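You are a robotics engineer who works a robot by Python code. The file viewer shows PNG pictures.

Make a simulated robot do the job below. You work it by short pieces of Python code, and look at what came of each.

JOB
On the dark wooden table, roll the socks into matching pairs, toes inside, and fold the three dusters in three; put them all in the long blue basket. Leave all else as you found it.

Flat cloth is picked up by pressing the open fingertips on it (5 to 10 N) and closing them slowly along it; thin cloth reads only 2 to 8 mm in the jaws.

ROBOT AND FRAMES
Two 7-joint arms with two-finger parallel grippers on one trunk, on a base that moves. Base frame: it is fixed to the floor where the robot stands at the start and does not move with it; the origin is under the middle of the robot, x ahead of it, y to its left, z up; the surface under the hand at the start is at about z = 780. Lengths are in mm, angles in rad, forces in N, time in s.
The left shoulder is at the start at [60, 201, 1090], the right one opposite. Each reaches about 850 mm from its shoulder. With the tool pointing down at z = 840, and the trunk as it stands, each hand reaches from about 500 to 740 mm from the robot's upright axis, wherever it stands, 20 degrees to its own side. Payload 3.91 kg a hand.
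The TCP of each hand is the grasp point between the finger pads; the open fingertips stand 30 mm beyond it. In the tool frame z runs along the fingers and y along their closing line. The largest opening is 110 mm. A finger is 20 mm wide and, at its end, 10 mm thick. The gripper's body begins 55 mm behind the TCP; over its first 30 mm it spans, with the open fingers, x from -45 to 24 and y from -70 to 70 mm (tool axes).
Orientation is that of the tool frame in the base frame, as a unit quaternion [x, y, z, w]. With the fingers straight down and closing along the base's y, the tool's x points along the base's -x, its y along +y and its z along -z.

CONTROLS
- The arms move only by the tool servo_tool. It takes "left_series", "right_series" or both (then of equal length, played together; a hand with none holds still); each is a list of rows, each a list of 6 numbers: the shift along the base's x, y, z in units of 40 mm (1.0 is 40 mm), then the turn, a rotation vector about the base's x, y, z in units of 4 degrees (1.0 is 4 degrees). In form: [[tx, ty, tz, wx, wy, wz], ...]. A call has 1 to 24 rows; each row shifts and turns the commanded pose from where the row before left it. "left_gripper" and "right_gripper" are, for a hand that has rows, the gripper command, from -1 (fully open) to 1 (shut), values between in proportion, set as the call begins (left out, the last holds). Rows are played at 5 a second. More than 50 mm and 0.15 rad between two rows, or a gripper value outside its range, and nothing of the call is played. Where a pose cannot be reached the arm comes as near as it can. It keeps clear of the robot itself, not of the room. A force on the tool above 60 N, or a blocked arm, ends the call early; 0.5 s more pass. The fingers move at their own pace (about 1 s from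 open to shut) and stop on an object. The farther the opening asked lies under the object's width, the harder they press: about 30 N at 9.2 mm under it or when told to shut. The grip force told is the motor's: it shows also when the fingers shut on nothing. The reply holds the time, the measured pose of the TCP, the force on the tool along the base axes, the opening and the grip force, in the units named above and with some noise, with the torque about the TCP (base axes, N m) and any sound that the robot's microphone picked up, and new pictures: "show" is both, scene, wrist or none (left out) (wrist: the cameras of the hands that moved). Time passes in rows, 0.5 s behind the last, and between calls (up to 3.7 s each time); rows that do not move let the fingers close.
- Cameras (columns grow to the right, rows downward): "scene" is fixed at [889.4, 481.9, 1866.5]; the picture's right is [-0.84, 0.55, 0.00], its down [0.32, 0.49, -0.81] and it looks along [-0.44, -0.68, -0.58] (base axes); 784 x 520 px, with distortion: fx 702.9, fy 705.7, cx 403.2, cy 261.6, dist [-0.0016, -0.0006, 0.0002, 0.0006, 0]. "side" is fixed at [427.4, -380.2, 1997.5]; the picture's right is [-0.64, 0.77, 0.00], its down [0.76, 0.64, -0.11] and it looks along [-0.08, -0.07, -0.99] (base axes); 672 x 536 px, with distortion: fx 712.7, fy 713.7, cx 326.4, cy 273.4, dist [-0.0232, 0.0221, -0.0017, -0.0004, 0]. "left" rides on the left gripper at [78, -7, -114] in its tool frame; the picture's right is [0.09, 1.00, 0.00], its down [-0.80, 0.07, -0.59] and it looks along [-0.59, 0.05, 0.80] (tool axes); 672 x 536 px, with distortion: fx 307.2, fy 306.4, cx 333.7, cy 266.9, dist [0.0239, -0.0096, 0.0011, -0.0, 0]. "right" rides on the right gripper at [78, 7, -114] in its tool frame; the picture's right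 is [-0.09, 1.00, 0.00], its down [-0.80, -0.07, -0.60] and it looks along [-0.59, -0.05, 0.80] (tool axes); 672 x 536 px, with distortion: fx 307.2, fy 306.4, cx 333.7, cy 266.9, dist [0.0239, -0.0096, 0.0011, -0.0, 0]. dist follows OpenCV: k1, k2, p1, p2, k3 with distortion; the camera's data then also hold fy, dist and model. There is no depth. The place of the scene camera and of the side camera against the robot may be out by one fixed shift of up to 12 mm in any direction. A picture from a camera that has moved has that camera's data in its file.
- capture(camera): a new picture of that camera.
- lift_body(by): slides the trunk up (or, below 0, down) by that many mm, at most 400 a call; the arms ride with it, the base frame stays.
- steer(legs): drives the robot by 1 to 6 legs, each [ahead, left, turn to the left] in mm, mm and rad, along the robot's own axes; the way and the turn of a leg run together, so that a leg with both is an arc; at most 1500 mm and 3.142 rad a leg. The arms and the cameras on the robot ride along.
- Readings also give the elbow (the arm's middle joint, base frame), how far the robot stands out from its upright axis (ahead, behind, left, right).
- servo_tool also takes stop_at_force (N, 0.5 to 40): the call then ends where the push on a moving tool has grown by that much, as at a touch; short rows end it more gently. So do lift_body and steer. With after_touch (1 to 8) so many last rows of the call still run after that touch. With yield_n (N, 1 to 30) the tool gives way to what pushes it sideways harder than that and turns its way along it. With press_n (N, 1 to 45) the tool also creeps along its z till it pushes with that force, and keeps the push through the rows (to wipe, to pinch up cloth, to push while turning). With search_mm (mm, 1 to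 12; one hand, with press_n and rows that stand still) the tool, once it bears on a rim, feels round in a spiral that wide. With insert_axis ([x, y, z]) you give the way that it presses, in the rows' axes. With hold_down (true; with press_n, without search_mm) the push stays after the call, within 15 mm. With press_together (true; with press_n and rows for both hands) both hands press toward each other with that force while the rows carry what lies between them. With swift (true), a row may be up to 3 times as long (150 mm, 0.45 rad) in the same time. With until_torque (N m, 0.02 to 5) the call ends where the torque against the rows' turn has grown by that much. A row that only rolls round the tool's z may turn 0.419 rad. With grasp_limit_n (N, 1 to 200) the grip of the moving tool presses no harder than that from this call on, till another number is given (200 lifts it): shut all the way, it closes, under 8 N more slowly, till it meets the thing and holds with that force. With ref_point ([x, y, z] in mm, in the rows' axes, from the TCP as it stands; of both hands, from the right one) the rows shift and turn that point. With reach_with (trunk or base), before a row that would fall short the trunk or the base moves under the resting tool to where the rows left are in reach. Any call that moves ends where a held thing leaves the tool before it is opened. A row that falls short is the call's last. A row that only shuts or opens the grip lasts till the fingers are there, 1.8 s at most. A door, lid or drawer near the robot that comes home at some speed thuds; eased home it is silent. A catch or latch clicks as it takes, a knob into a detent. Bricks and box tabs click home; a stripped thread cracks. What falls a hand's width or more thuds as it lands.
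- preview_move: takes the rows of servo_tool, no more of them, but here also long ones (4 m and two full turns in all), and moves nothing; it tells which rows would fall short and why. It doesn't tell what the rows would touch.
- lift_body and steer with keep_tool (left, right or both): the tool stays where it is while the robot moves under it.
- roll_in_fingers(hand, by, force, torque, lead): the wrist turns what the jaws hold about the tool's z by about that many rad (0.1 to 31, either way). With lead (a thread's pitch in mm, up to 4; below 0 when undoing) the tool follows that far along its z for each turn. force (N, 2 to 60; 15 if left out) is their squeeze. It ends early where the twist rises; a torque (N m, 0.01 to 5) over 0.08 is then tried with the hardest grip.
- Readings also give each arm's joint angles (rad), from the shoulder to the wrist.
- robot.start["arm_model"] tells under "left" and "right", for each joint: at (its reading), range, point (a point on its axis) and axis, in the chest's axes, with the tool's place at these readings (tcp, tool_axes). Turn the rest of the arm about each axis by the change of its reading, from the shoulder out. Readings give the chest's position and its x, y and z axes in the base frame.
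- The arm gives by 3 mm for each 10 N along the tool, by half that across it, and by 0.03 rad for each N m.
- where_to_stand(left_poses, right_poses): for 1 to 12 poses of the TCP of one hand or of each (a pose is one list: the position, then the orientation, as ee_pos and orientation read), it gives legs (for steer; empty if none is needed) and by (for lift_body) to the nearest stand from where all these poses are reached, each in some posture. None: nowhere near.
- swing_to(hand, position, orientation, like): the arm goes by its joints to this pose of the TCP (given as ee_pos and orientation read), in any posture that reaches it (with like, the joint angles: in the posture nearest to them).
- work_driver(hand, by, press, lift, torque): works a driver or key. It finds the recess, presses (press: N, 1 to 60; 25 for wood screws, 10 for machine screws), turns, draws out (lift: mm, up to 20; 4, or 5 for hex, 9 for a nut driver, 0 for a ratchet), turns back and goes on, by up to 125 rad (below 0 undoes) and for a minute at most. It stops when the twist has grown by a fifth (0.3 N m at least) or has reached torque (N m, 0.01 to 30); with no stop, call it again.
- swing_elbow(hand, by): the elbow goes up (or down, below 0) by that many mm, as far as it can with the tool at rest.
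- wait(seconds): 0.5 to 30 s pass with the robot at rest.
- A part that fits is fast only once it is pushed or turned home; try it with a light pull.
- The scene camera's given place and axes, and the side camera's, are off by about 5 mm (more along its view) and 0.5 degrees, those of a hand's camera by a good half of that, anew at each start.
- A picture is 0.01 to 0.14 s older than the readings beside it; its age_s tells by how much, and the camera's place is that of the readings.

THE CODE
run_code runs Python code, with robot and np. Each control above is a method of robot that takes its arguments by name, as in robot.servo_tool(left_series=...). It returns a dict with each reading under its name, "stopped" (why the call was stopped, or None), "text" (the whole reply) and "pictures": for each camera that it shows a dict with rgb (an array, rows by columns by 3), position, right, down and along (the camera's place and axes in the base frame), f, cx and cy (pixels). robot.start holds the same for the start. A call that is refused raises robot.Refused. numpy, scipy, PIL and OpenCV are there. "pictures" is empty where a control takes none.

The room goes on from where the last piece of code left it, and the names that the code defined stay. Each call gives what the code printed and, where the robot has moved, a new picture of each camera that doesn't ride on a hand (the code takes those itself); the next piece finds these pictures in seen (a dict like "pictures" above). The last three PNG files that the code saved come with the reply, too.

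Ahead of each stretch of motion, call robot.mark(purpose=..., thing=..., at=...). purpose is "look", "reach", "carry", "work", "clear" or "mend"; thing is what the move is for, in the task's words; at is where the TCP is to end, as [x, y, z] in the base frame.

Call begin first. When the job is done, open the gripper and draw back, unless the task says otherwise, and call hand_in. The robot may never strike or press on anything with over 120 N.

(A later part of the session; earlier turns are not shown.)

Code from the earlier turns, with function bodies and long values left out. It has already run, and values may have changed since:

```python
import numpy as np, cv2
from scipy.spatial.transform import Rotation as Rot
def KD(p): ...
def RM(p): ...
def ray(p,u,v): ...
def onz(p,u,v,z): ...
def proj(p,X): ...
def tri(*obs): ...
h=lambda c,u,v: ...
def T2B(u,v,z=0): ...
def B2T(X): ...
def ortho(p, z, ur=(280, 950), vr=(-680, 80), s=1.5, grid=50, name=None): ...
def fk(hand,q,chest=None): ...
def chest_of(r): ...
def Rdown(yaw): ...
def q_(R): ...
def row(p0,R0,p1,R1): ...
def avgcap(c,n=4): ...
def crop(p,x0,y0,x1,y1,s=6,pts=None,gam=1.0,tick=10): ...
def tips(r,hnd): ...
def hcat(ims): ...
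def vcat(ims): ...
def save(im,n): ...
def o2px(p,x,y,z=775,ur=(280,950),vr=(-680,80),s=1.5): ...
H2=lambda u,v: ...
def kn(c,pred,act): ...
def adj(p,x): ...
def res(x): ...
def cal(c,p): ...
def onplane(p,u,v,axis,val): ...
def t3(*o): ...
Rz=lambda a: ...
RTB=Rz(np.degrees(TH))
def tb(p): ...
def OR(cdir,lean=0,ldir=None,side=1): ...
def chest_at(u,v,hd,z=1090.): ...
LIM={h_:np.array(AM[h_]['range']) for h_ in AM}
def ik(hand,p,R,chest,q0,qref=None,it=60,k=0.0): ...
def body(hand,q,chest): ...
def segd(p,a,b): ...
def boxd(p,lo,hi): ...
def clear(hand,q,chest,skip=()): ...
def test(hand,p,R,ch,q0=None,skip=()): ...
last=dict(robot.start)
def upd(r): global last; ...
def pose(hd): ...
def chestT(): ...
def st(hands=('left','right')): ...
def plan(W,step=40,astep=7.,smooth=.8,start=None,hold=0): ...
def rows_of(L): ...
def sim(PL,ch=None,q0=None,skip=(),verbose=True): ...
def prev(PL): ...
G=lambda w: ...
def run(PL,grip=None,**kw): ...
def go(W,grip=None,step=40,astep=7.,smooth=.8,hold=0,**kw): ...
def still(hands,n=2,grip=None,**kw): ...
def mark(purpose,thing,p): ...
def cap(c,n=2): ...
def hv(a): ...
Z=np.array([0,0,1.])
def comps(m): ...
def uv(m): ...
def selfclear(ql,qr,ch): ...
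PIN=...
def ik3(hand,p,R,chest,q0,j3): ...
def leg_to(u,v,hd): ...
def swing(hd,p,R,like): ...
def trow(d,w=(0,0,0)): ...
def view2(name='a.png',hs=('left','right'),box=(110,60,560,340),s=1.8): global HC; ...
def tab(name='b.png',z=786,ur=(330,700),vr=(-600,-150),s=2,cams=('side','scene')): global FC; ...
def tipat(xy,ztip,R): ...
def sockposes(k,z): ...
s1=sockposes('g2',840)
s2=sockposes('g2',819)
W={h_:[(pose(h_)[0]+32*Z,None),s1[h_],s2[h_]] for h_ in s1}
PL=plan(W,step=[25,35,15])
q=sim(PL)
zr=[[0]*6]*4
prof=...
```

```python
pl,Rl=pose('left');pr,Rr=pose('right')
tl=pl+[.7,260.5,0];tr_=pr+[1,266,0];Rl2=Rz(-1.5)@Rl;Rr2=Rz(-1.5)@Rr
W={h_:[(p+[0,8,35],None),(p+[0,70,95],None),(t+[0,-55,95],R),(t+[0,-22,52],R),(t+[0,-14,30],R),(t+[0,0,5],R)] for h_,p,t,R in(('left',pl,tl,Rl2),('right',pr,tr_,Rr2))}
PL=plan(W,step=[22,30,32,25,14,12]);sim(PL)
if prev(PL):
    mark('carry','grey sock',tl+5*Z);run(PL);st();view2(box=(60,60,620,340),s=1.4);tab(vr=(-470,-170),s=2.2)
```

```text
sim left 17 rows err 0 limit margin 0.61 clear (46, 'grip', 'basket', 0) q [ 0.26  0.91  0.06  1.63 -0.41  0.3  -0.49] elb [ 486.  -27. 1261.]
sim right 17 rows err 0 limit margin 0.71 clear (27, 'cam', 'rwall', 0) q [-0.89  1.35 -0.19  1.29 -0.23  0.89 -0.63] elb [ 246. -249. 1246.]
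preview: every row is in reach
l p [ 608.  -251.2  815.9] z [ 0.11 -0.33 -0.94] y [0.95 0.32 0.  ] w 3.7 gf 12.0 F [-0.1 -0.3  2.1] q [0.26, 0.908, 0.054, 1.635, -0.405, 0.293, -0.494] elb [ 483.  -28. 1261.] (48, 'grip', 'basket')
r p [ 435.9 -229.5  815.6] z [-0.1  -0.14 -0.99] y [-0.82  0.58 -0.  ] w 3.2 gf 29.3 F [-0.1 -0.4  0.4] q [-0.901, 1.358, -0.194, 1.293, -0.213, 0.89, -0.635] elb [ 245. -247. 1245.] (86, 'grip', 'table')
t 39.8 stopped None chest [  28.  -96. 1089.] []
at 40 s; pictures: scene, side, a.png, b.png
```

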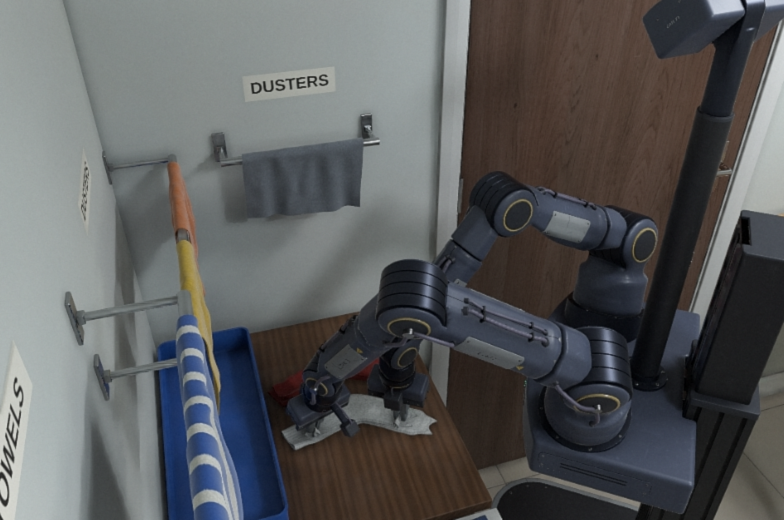

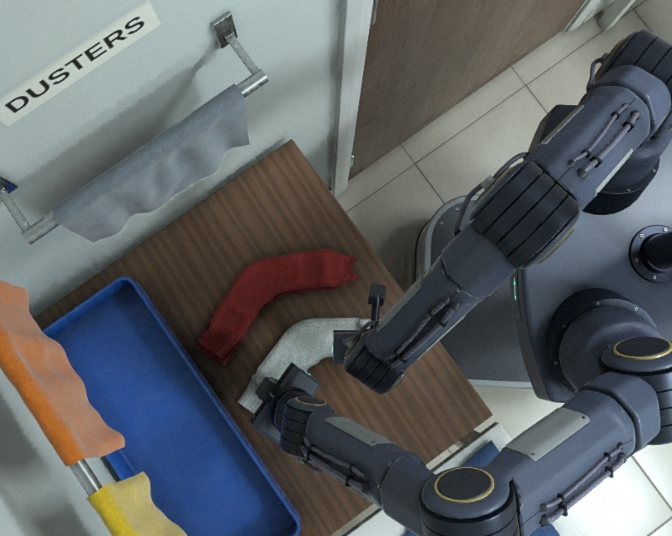

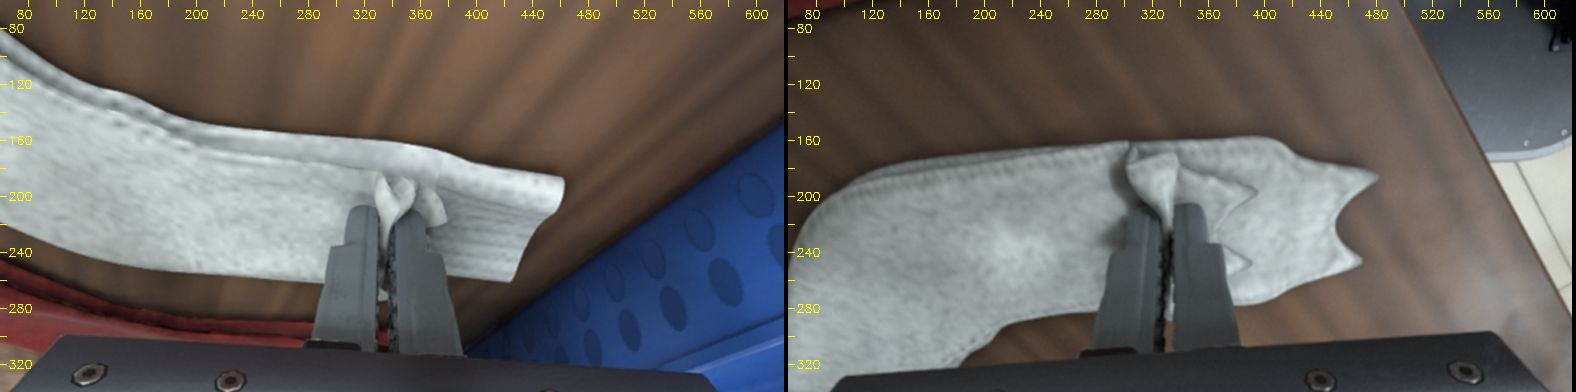

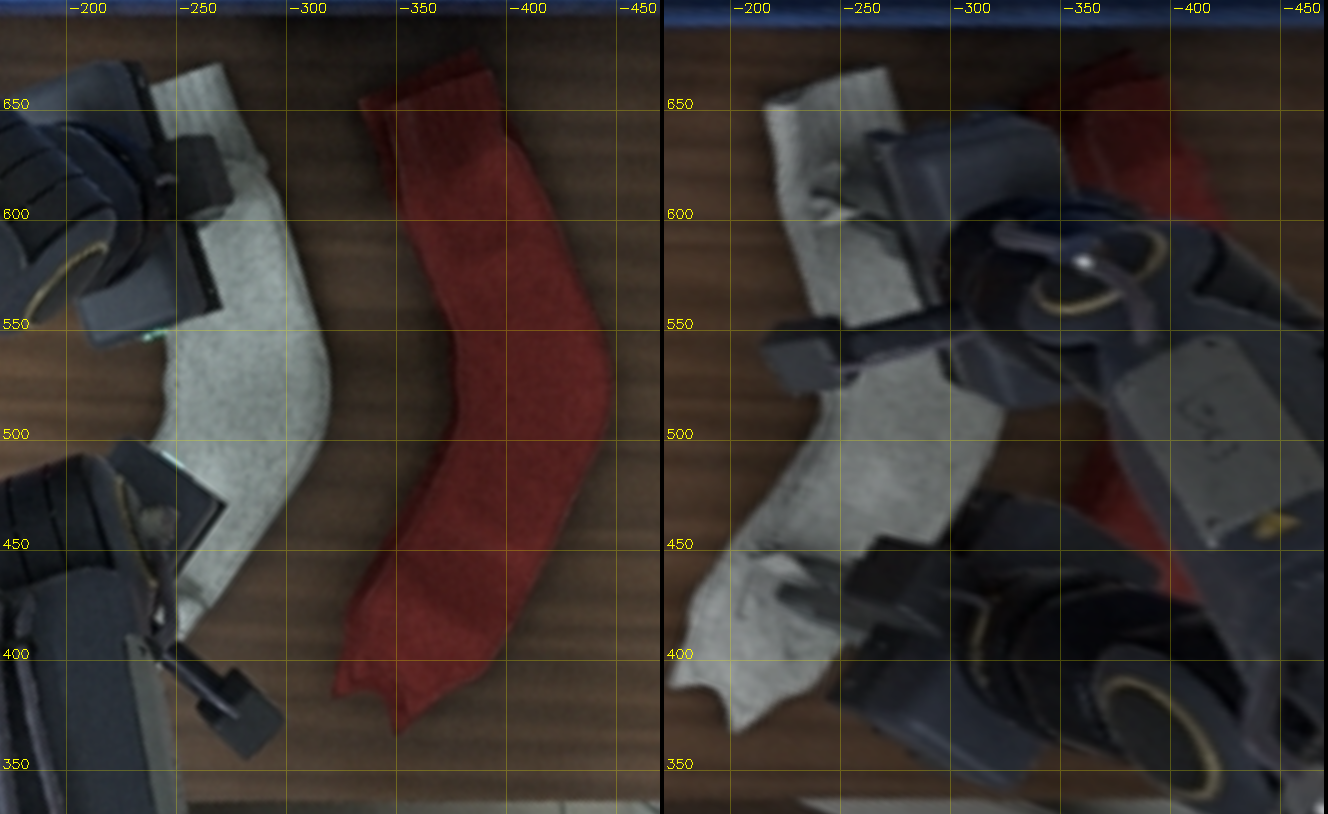

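```python
mark('clear','grey sock',pose('left')[0]+18*hv(18.5))
prof=[(4,.5),(7,0),(7,0),(0,0),(0,0)]
r=upd(robot.servo_tool(left_series=[trow(d*hv(30)+z*Z) for d,z in prof],right_series=[trow(-d*hv(-35.5)-z*Z) for d,z in prof],left_gripper=G(48),right_gripper=G(48)));st();view2(box=(60,60,620,340),s=1.4)
```

```text
l p [ 623.8 -241.9  815.9] z [ 0.11 -0.33 -0.94] y [ 0.95  0.32 -0.  ] w 48.3 gf 0.1 F [-0.9 -0.   1.3] q [0.318, 0.913, 0.093, 1.59, -0.403, 0.339, -0.543] elb [ 489.  -15. 1255.] (38, 'grip', 'basket')
r p [ 421.3 -219.2  814.7] z [-0.1  -0.14 -0.98] y [-0.82  0.58 -0.  ] w 48.3 gf 0.1 F [0.2 0.6 2. ] q [-0.929, 1.34, -0.19, 1.353, -0.211, 0.859, -0.604] elb [ 240. -240. 1252.] (85, 'grip', 'table')
t 41.2 stopped None chest [  28.  -96. 1089.] []
at 41 s; pictures: scene, side, a.png
```

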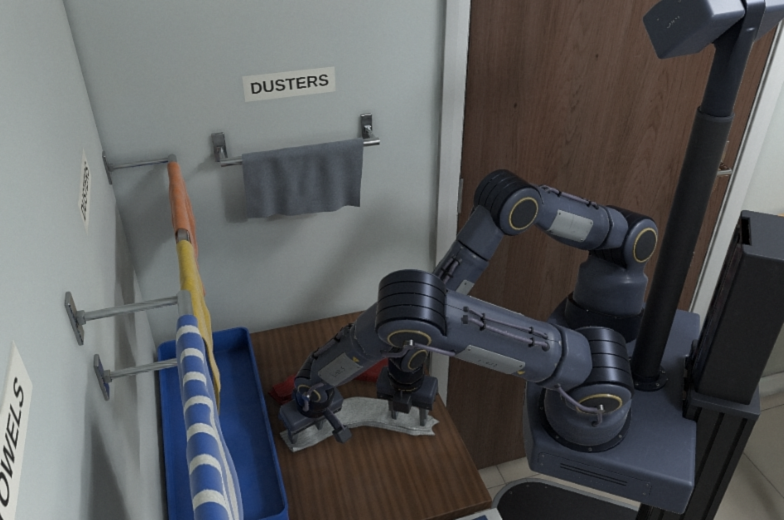

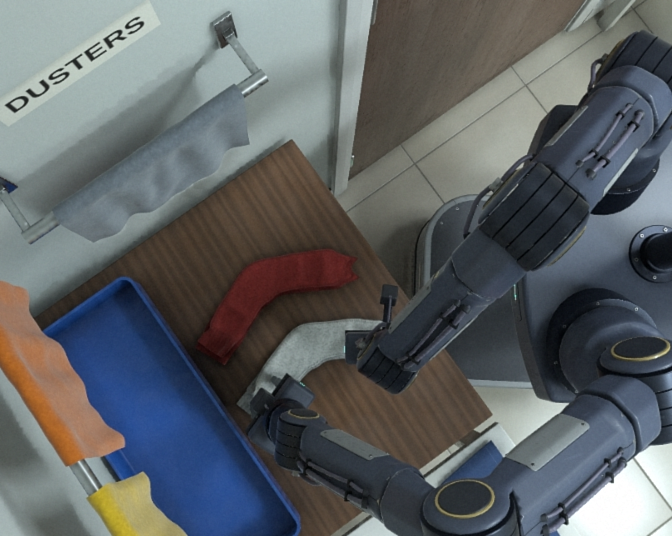

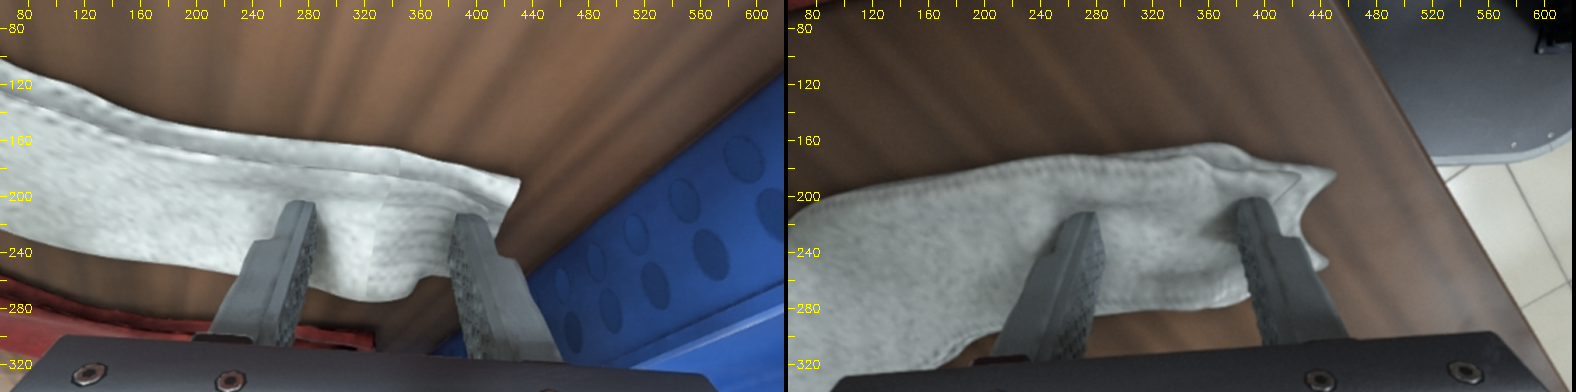

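```python
def RL(hdg,lean,side=1,roll=0):
    "closing line along heading hdg; lean>0: fingers point forward (toward hdg); roll>0: fingers point to the right of hdg"
    R=OR(hdg,roll,hdg-90,side);ax=Rz(hdg)@np.array([0,-1.,0]);return Rot.from_rotvec(ax*np.radians(lean)).as_matrix()@R
ch=chestT()
for nm,pts in(('grey',[(405,-215,-35),(470,-260,-30),(530,-284,0),(590,-268,19),(630,-255,19)]),('red',[(405,-360,-31),(470,-396,-28),(530,-415,0),(590,-394,23),(630,-376,23)])):
    q=np.array(last['left_joint angles'])
    for u,v,hd in pts:
        o=[]
        for ln in(0,30,55,0,-30,-50):
            R=RL(hd,ln);p=np.array([u,v,795.])-30*R[:,2];q,e,a=ik('left',p,R,ch,q)
            o.append(f"{ln}:e{e:.0f} m{np.minimum(q-LIM['left'][:,0],LIM['left'][:,1]-q).min():.2f} j6 {q[5]:.2f} c{clear('left',q,ch)[0]}")
        print(nm,u,' | '.join(o))
```

```text
grey 405 0:e0 m0.55 j6 0.36 c98 | 30:e0 m0.21 j6 -0.72 c61 | 55:e0 m0.16 j6 -1.06 c21 | 0:e0 m0.55 j6 0.43 c98 | -30:e0 m0.89 j6 1.12 c61 | -50:e0 m0.48 j6 1.53 c25
grey 470 0:e0 m0.83 j6 0.61 c98 | 30:e0 m0.46 j6 -0.52 c61 | 55:e0 m0.13 j6 -0.81 c15 | 0:e0 m0.77 j6 -0.74 c98 | -30:e0 m0.48 j6 -1.41 c61 | -50:e0 m0.17 j6 -1.84 c25
grey 530 0:e0 m0.69 j6 -0.90 c98 | 30:e0 m0.59 j6 -0.27 c61 | 55:e0 m0.51 j6 0.41 c15 | 0:e0 m0.70 j6 -0.88 c98 | -30:e0 m0.53 j6 -1.48 c48 | -50:e0 m0.13 j6 -1.88 c8
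grey 590 0:e0 m0.69 j6 -0.95 c64 | 30:e0 m0.44 j6 -0.54 c61 | 55:e0 m0.02 j6 -0.47 c15 | 0:e0 m0.52 j6 -0.86 c64 | -30:e0 m0.53 j6 -1.42 c7 | -50:e0 m0.19 j6 -1.81 c-26
grey 630 0:e0 m0.47 j6 -0.91 c44 | 30:e0 m0.49 j6 -0.45 c61 | 55:e0 m0.08 j6 -0.39 c15 | 0:e0 m0.43 j6 -0.90 c44 | -30:e0 m0.47 j6 -1.50 c4 | -50:e52 m0.02 j6 -1.99 c-42
red 405 0:e0 m1.00 j6 0.66 c98 | 30:e0 m0.66 j6 -0.16 c62 | 55:e0 m0.08 j6 -0.36 c24 | 0:e0 m1.00 j6 0.72 c98 | -30:e0 m0.65 j6 1.36 c61 | -50:e0 m0.18 j6 1.83 c25
red 470 0:e0 m0.90 j6 0.86 c89 | 30:e0 m0.81 j6 0.08 c61 | 55:e0 m0.03 j6 -0.34 c15 | 0:e0 m0.57 j6 -0.99 c90 | -30:e0 m0.33 j6 -1.68 c61 | -50:e151 m0.02 j6 -1.99 c-42
red 530 0:e0 m0.52 j6 -1.03 c74 | 30:e0 m0.41 j6 -0.58 c61 | 55:e0 m0.02 j6 -0.47 c15 | 0:e0 m0.40 j6 -0.99 c74 | -30:e0 m0.37 j6 -1.64 c48 | -50:e188 m0.02 j6 -1.99 c-55
red 590 0:e0 m0.31 j6 -1.04 c64 | 30:e0 m0.15 j6 -0.82 c61 | 55:e24 m0.02 j6 -0.95 c39 | 0:e0 m0.52 j6 -1.15 c64 | -30:e0 m0.44 j6 -1.57 c8 | -50:e141 m0.02 j6 -1.98 c-55
red 630 0:e0 m0.53 j6 -1.18 c44 | 30:e0 m0.32 j6 -0.88 c61 | 55:e9 m0.02 j6 -0.88 c24 | 0:e0 m0.54 j6 -1.17 c44 | -30:e29 m0.02 j6 -1.73 c-18 | -50:e220 m0.02 j6 -1.99 c-55
at 41 s; pictures: none, as the robot has not moved
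```

```python
HG=-36.;G0=np.array([376.9,-191.4,0]);gs=lambda s:G0+s*hv(HG)
R1=RL(HG,3,-1)
pl,Rl=pose('left');pr,Rr=pose('right')
tgt=tipat(gs(36),790,R1)
W={'left':[(pl+[0,3,16],None),(pl+[-3,25,45],None),(pl+[-8,50,70],None)],'right':[(pr+14*Z,None),(tgt+10*Z,R1),(tgt,R1)]}
PL=plan(W,step=22,astep=5);sim(PL)
mark('reach','grey socks',tgt-6*Z);run(PL,{'right':38});r=still(['right'],5,press_n=7);st();view2(box=(0,20,620,340),s=1.3)
```

```text
sim left 7 rows err 0 limit margin 0.92 clear (37, 'grip', 'basket', 0) q [ 0.42  0.68  0.17  1.73 -0.37  0.44 -0.62] elb [ 458.   41. 1306.]
sim right 7 rows err 0 limit margin 0.72 clear (84, 'grip', 'table', 0) q [-0.91  1.23 -0.17  1.58 -0.2   0.57 -0.6 ] elb [ 226. -254. 1282.]
l p [ 615.  -192.1  886.1] z [ 0.11 -0.33 -0.94] y [ 0.95  0.32 -0.  ] w 48.3 gf 0.1 F [-0.   0.1 -0.2] q [0.417, 0.675, 0.168, 1.735, -0.372, 0.433, -0.62] elb [ 454.   40. 1308.] (106, 'grip', 'basket')
r p [ 404.9 -211.6  813.2] z [ 0.04 -0.03 -1.  ] y [-0.81  0.59 -0.05] w 38.1 gf 0.0 F [-0.9 -0.1  8.7] q [-0.915, 1.248, -0.169, 1.569, -0.209, 0.564, -0.585] elb [ 227. -253. 1277.] (85, 'grip', 'table')
t 44.1 stopped None chest [  28.  -96. 1089.] []
at 44 s; pictures: scene, side, a.png
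```

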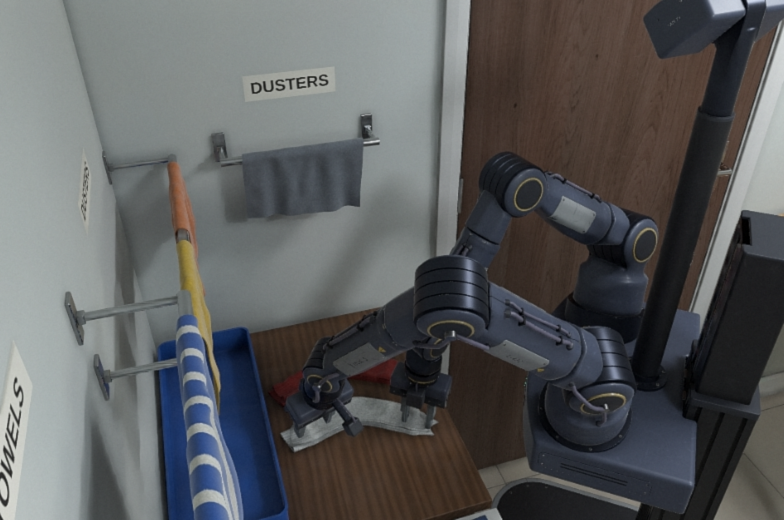

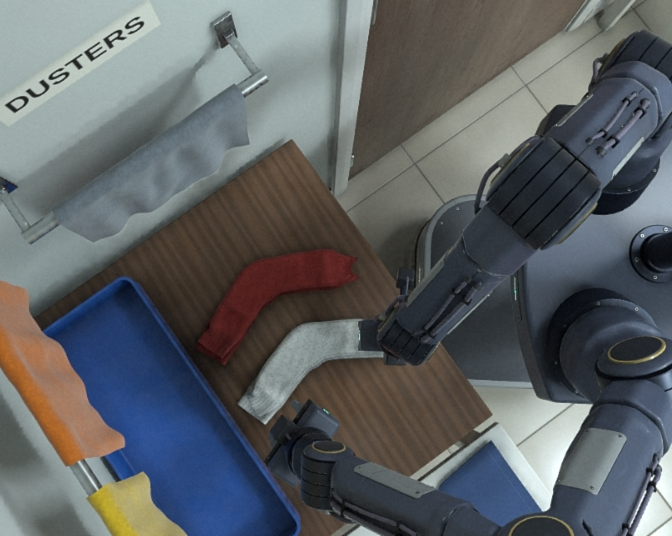

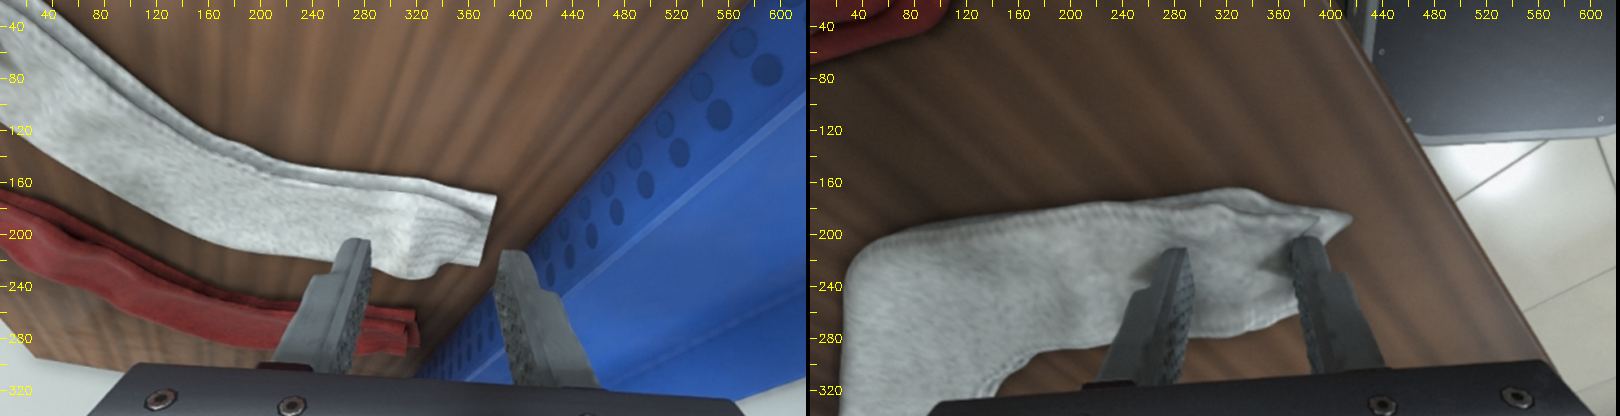

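```python
mark('work','grey socks',pose('right')[0]+13*hv(HG))
r=upd(robot.servo_tool(right_series=[trow(d*hv(HG)) for d in(4,5,4,0,0,0)],right_gripper=1,press_n=7));st(['right'])
def hview(hd='right',name='a.png',box=(170,110,490,320),s=3.2,gam=.8):
    global HP
    HP=cap(hd,3);save(crop(HP,*box,s,gam=gam,tick=20),name)
def sview(c,X,rad=60,s=7,gam=.8):
    p=cap(c,3);u,v=proj(p,tb(X))[0];x0=int(max(0,u-rad));y0=int(max(0,v-rad*.75));return crop(p,x0,y0,int(u+rad),int(v+rad*.75),s,gam=gam,tick=20)
hview();save(sview('scene',gs(50)+790*Z),'b.png')
```

```text
r p [ 415.8 -219.1  812.9] z [ 0.05 -0.03 -1.  ] y [-0.81  0.58 -0.06] w 5.1 gf 30.0 F [0.6 0.2 7.3] q [-0.888, 1.257, -0.166, 1.532, -0.22, 0.583, -0.609] elb [ 230. -261. 1273.] (84, 'grip', 'table')
t 46.4 stopped None chest [  28.  -96. 1089.] []
at 46 s; pictures: scene, side, a.png, b.png
```

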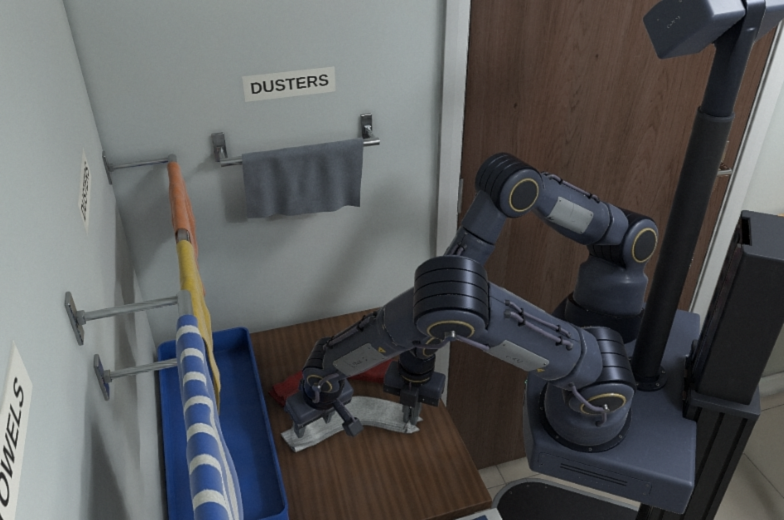

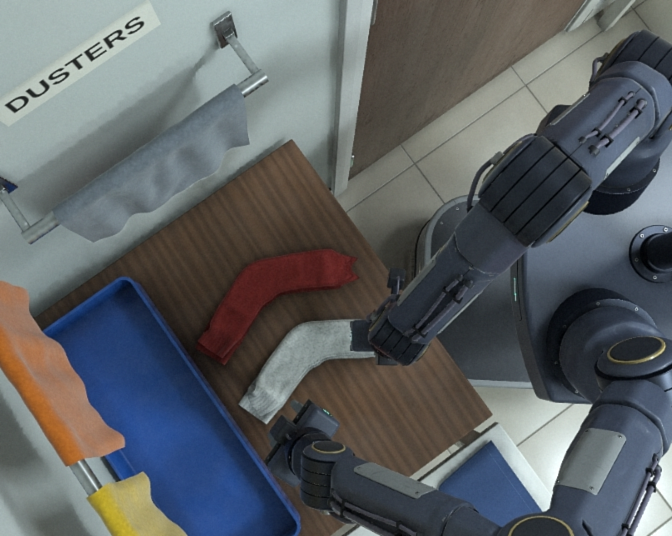

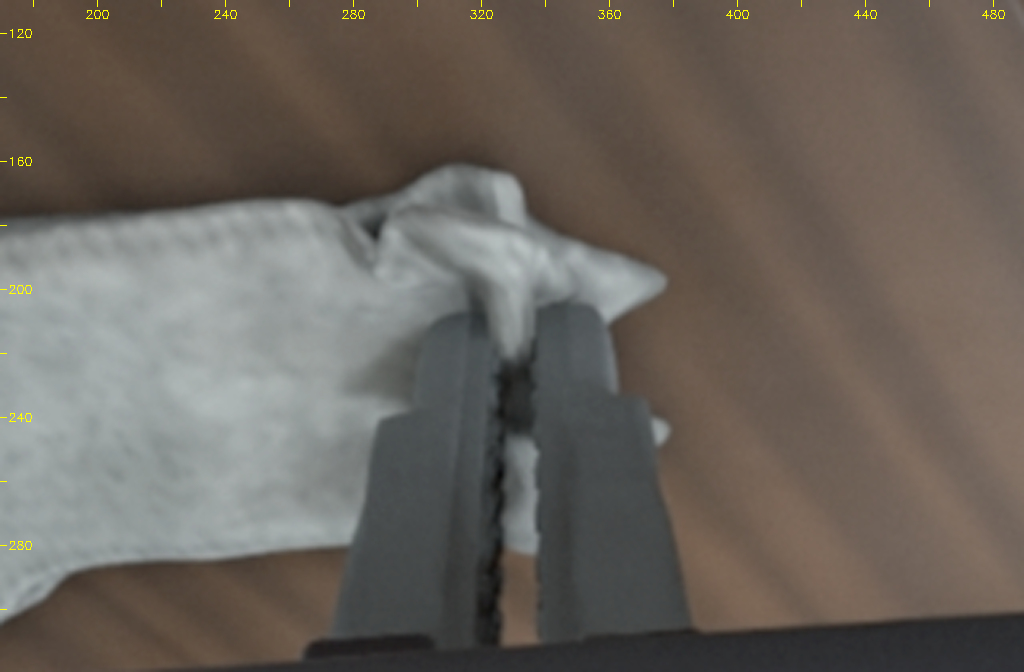

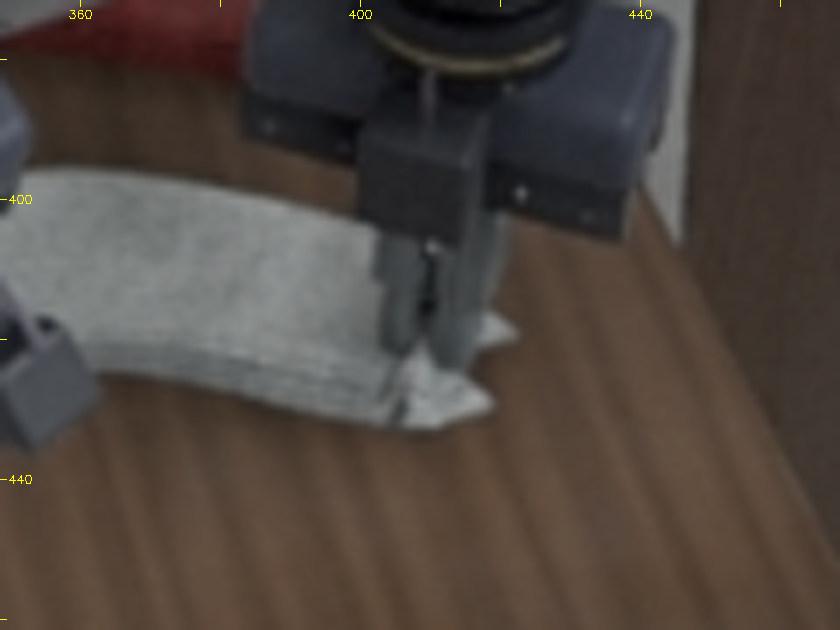

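```python
def tipP(x,z,R,base=gs): return base(x)+z*Z-30*R[:,2]
R2=RL(HG,-12,-1);W={'right':[(tipP(54,802,RL(HG,-4,-1)),RL(HG,-4,-1)),(tipP(68,818,R2),R2)]}
mark('work','grey socks',W['right'][-1][0]);go(W,step=14,astep=5);st(['right'])
hview();save(sview('scene',gs(70)+800*Z),'b.png')
```

```text
r p [ 435.9 -235.4  845.4] z [-0.17  0.12 -0.98] y [-0.79  0.58  0.21] w 4.8 gf 29.8 F [ 0.6 -0.  -0.1] q [-0.689, 1.274, -0.026, 1.269, -0.136, 0.997, -0.794] elb [ 242. -321. 1253.] (108, 'grip', 'table')
t 47.8 stopped None chest [  28.  -96. 1089.] []
at 48 s; pictures: scene, side, a.png, b.png
```

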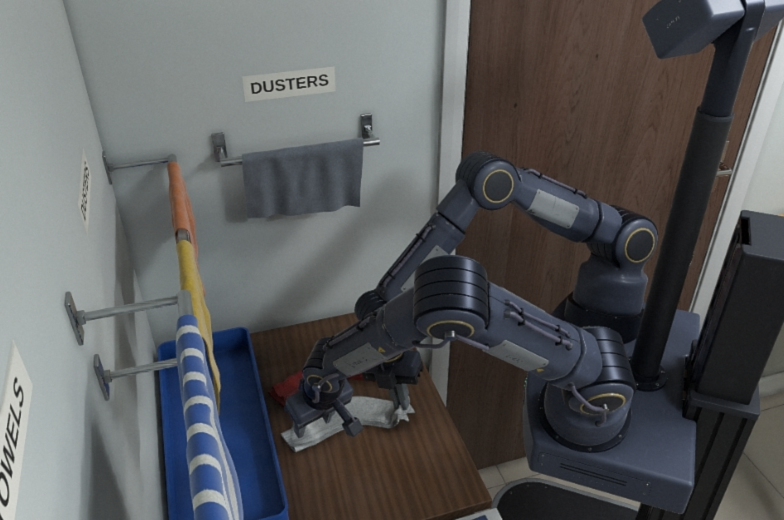

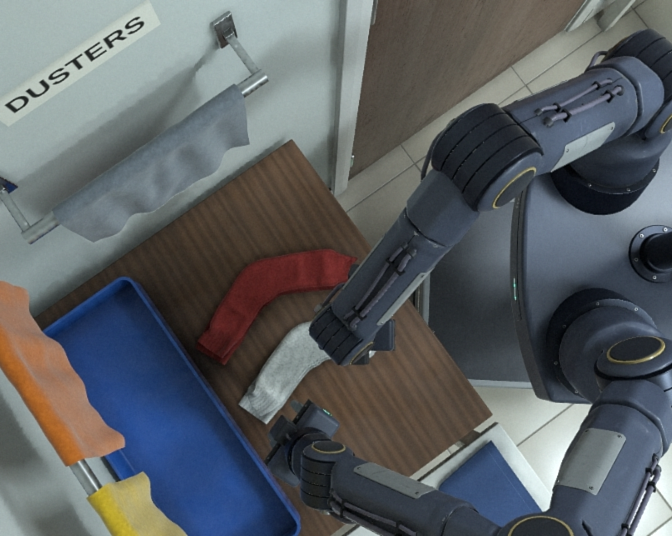

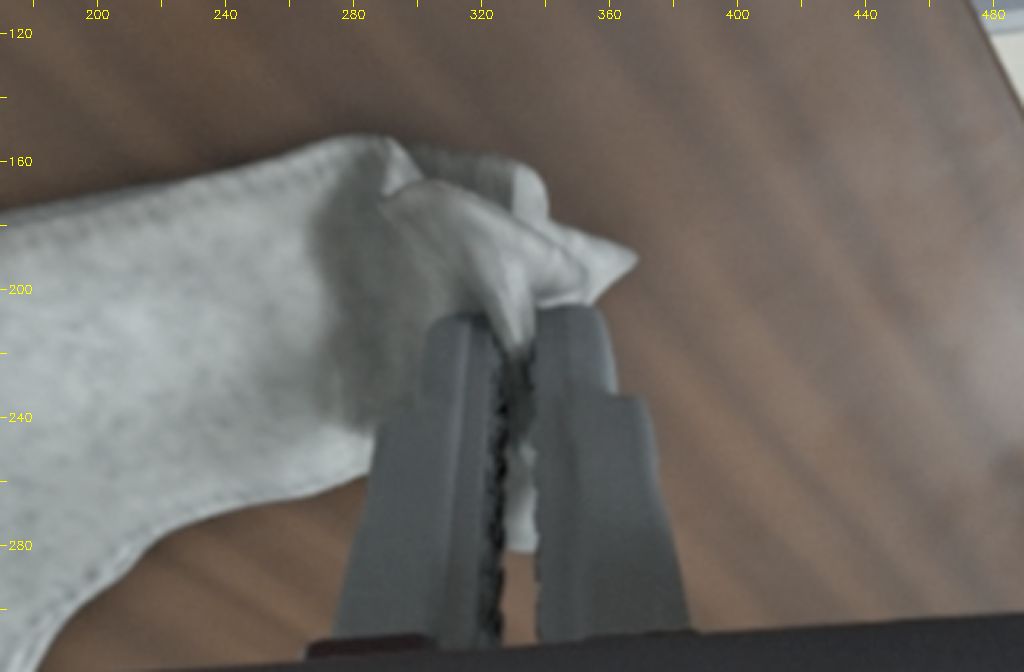

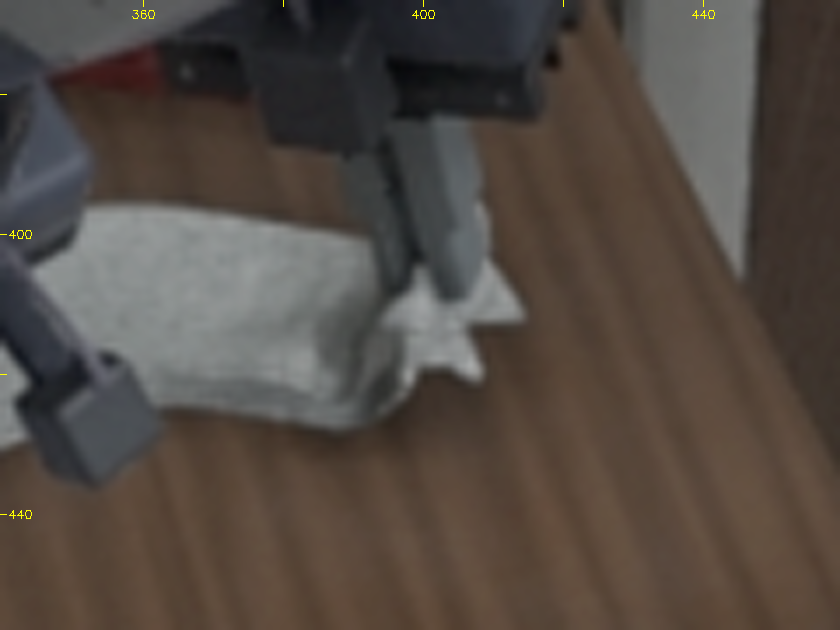

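```python
W={'right':[(tipP(x,z,RL(HG,l,-1)),RL(HG,l,-1)) for x,z,l in((90,818,-20),(106,810,-25),(108,797,-27))]}
PL=plan(W,step=12,astep=5);sim(PL)
if prev(PL):
    mark('work','grey socks',W['right'][-1][0]);run(PL);st(['right'])
    hview();save(sview('scene',gs(100)+790*Z),'b.png')
```

```text
sim right 7 rows err 0 limit margin 0.51 clear (68, 'grip', 'table', 7) q [-0.54  1.55  0.03  0.73 -0.07  1.45 -0.95] elb [ 277. -343. 1155.]
preview: every row is in reach
r p [ 475.9 -262.6  823.7] z [-0.36  0.27 -0.89] y [-0.72  0.53  0.45] w 4.6 gf 29.7 F [0.1 0.3 0.6] q [-0.541, 1.548, 0.038, 0.738, -0.075, 1.442, -0.941] elb [ 275. -344. 1156.] (69, 'grip', 'table')
t 49.5 stopped None chest [  28.  -96. 1089.] []
at 50 s; pictures: scene, side, a.png, b.png
```

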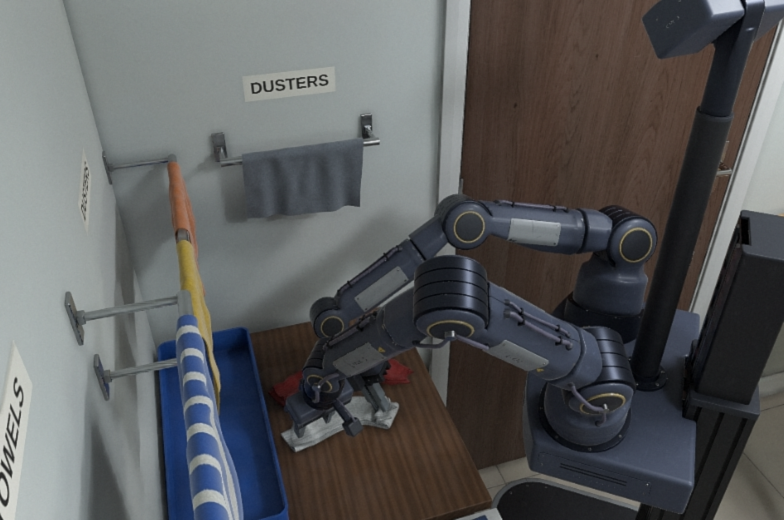

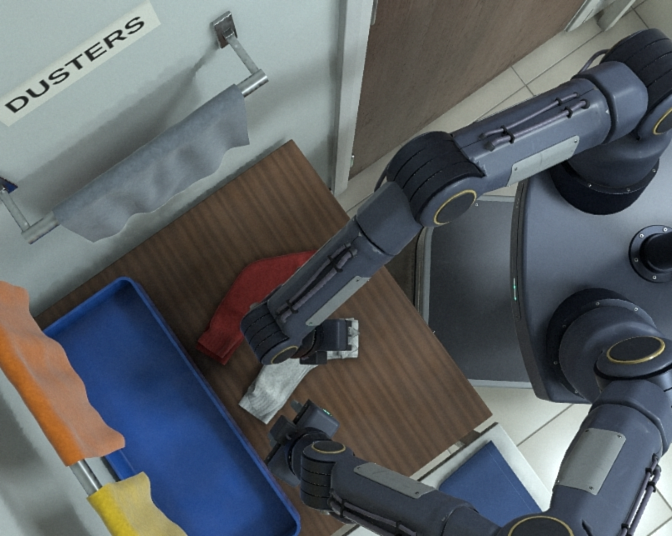

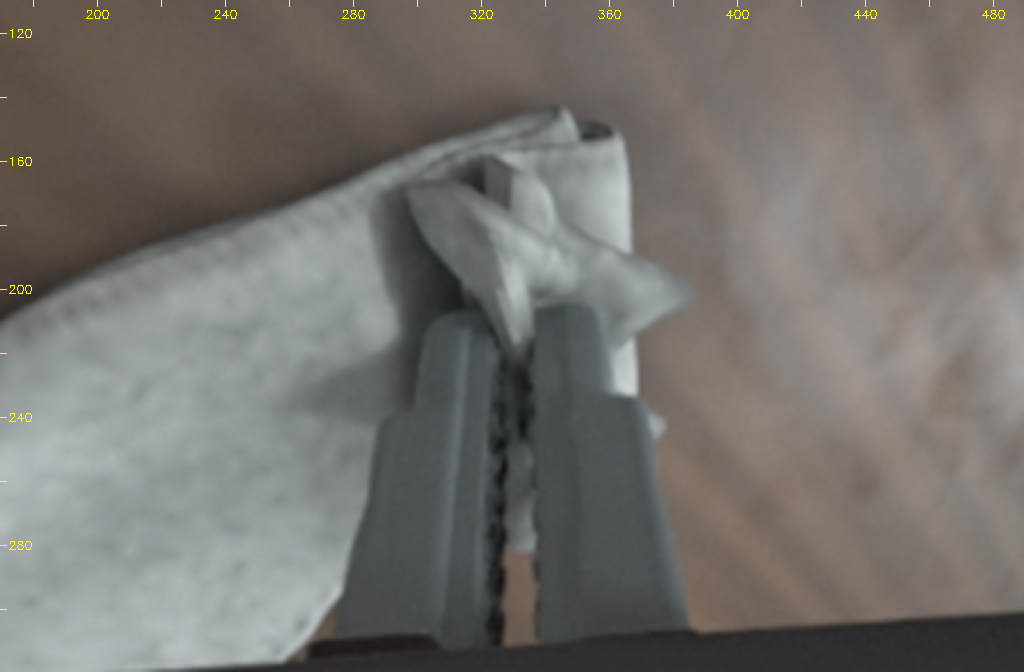

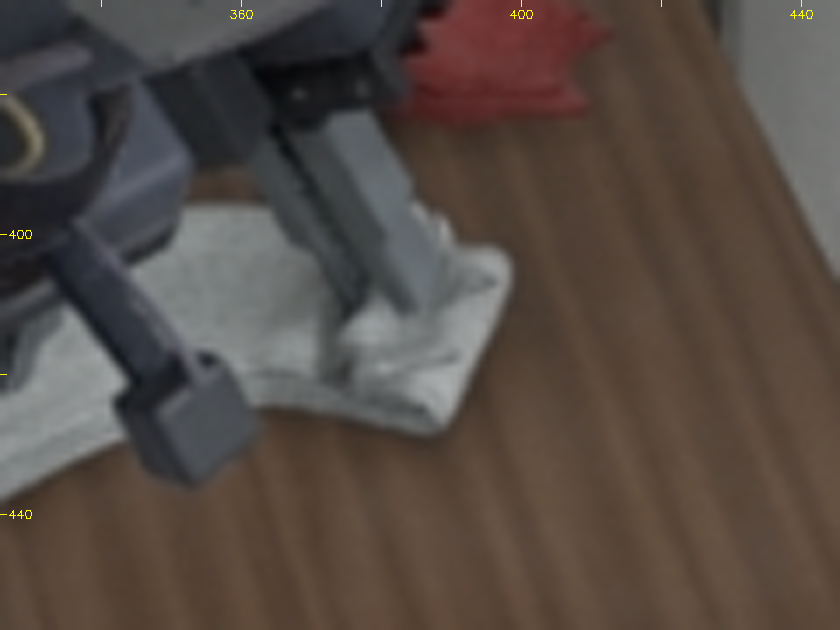

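```python
p,R=pose('right');R3=RL(HG,0,-1)
W={'right':[(p+3*Z,None),(p-20*R[:,2]+8*Z,None),(tipP(100,835,R3),R3)]}
mark('clear','grey socks',W['right'][-1][0])
still(['right'],1,{'right':16});go(W,step=[8,14,22],astep=6);st(['right'])
hview();save(sview('scene',gs(100)+790*Z),'b.png')
```

```text
r p [ 458.2 -250.3  865.1] z [ 0.  0. -1.] y [-0.81  0.59  0.  ] w 15.6 gf 0.0 F [ 0.5 -0.1 -0.2] q [-0.766, 1.204, -0.096, 1.34, -0.229, 0.845, -0.716] elb [ 228. -303. 1278.] (139, 'grip', 'table')
t 52.6 stopped None chest [  28.  -96. 1089.] []
at 53 s; pictures: scene, side, a.png, b.png
```

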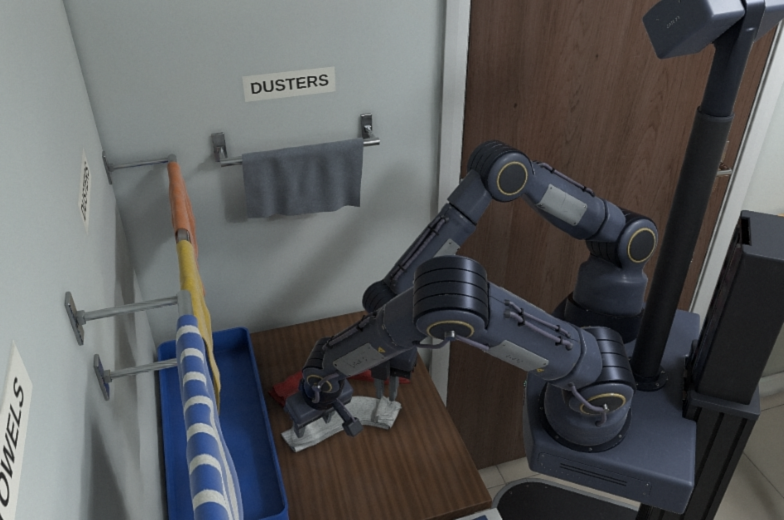

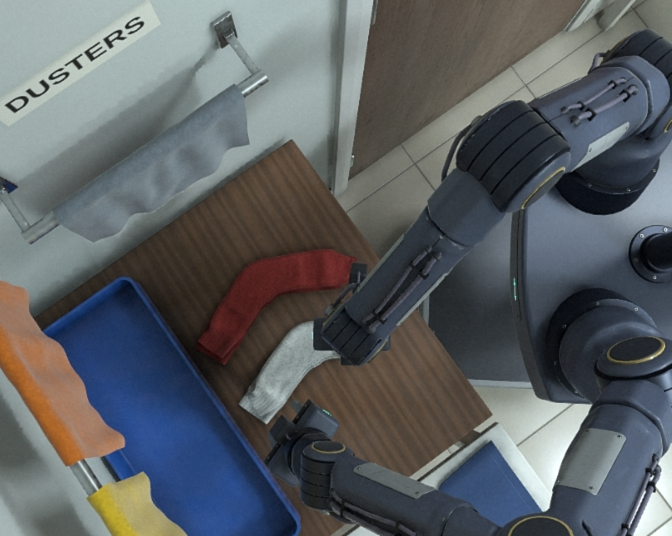

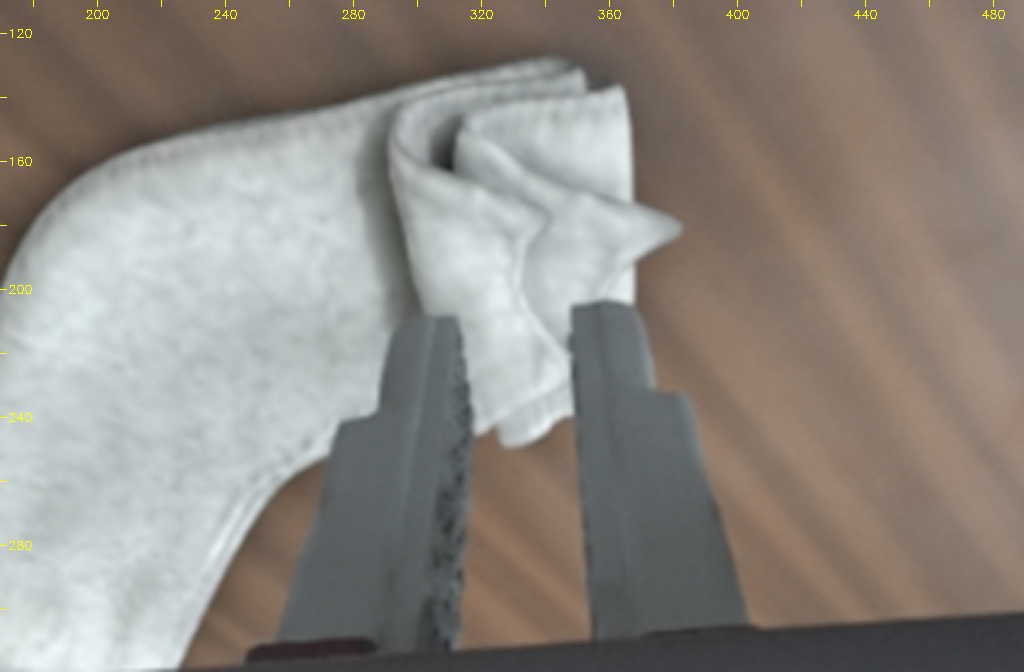

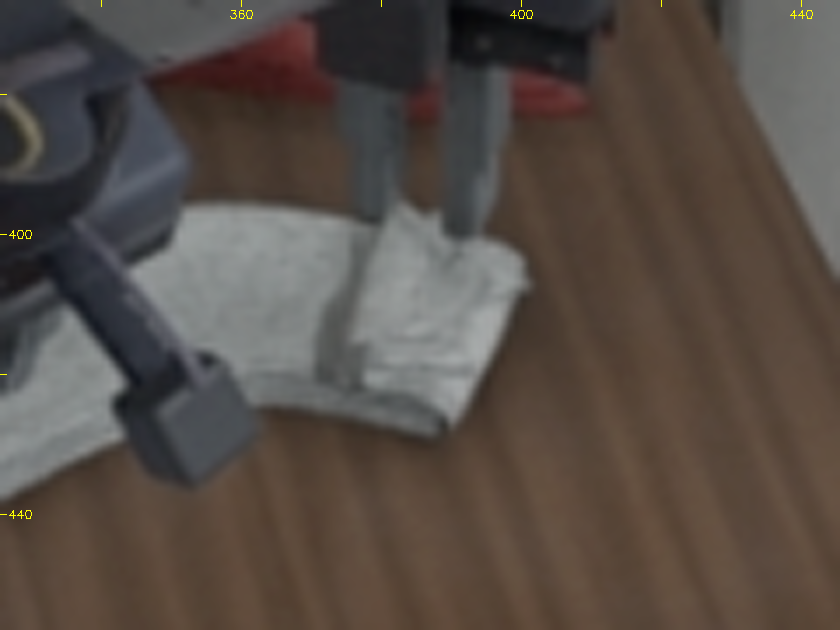

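```python
def lortho(p,base,hdg,z,xr=(20,220),yr=(-70,70),s=4,grid=10,gam=.9):
    "picture: right = +x along hdg, up = left of hdg"
    H=int((yr[1]-yr[0])*s);W=int((xr[1]-xr[0])*s)
    Yl,Xl=np.meshgrid(yr[1]-(np.arange(H)+.5)/s,xr[0]+(np.arange(W)+.5)/s,indexing='ij')
    X=np.array([base[0],base[1],z])+Xl.reshape(-1,1)*hv(hdg)+Yl.reshape(-1,1)*hv(hdg+90);X=X@RTB.T
    Y=(X-np.array(p['position']))@RM(p).T;K,D=KD(p);zz=np.maximum(Y[:,2],1e-3);x=Y[:,0]/zz;y=Y[:,1]/zz;r2=x*x+y*y;k=1+D[0]*r2+D[1]*r2*r2
    px=K[0,0]*(x*k+2*D[2]*x*y+D[3]*(r2+2*x*x))+K[0,2];py=K[1,1]*(y*k+D[2]*(r2+2*y*y)+2*D[3]*x*y)+K[1,2];px[(Y[:,2]<1)|(r2>3)]=-9
    im=cv2.remap(p['rgb'],px.reshape(H,W).astype('f4'),py.reshape(H,W).astype('f4'),cv2.INTER_CUBIC);im=np.ascontiguousarray((255*(im/255.)**gam).astype('u1'));ov=im.copy();g=2*grid
    xs=range(int(np.ceil(xr[0]/g))*g,int(xr[1]),g);ys=range(int(np.ceil(yr[0]/g))*g,int(yr[1]),g)
    for a in xs:cv2.line(ov,(int((a-xr[0])*s),0),(int((a-xr[0])*s),H),(255,255,0),1)
    for b in ys:cv2.line(ov,(0,int((yr[1]-b)*s)),(W,int((yr[1]-b)*s)),(255,255,0),1)
    im=cv2.addWeighted(ov,.25,im,.75,0)
    for a in xs:cv2.putText(im,str(a),(int((a-xr[0])*s)+2,12),0,.42,(0,255,255),1)
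    for b in ys:cv2.putText(im,str(b),(2,int((yr[1]-b)*s)-2),0,.42,(0,255,255),1)
    return im
def loc(X,base=G0,hdg=HG):
    d=np.array(X)-np.array([base[0],base[1],0]);return np.array([d@hv(hdg),d@hv(hdg+90),d[2]]).round(1)
S=cap('scene',8);HP=cap('right',4);Lp=cap('left',4)
save(hcat([lortho(HP,G0,HG,798,(40,200)),lortho(S,G0,HG,798,(40,200))]),'a.png')
X,e=tri((HP,382.5,181),(S,401.5,407));print('outer ear',loc(B2T(X)),e)
X,e=tri((HP,364,137),(S,397,402));print('crease right top',loc(B2T(X)),e)
X,e=tri((HP,292,155),(S,382.5,396));print('apex right',loc(B2T(X)),e)
save(cv2.resize(Lp['rgb'],None,fx=1.5,fy=1.5),'b.png')
save(crop(S,362,388,410,434,18,gam=1.3,tick=5),'c.png')
```

```text
outer ear [ 70.2  -9.8 804.8] [0.5, 0.5]
crease right top [ 82.9 -31.  793.4] [4.1, 4.1]
apex right [119.  -28.6 802. ] [1.1, 1.1]
at 53 s; pictures: a.png, b.png, c.png
```

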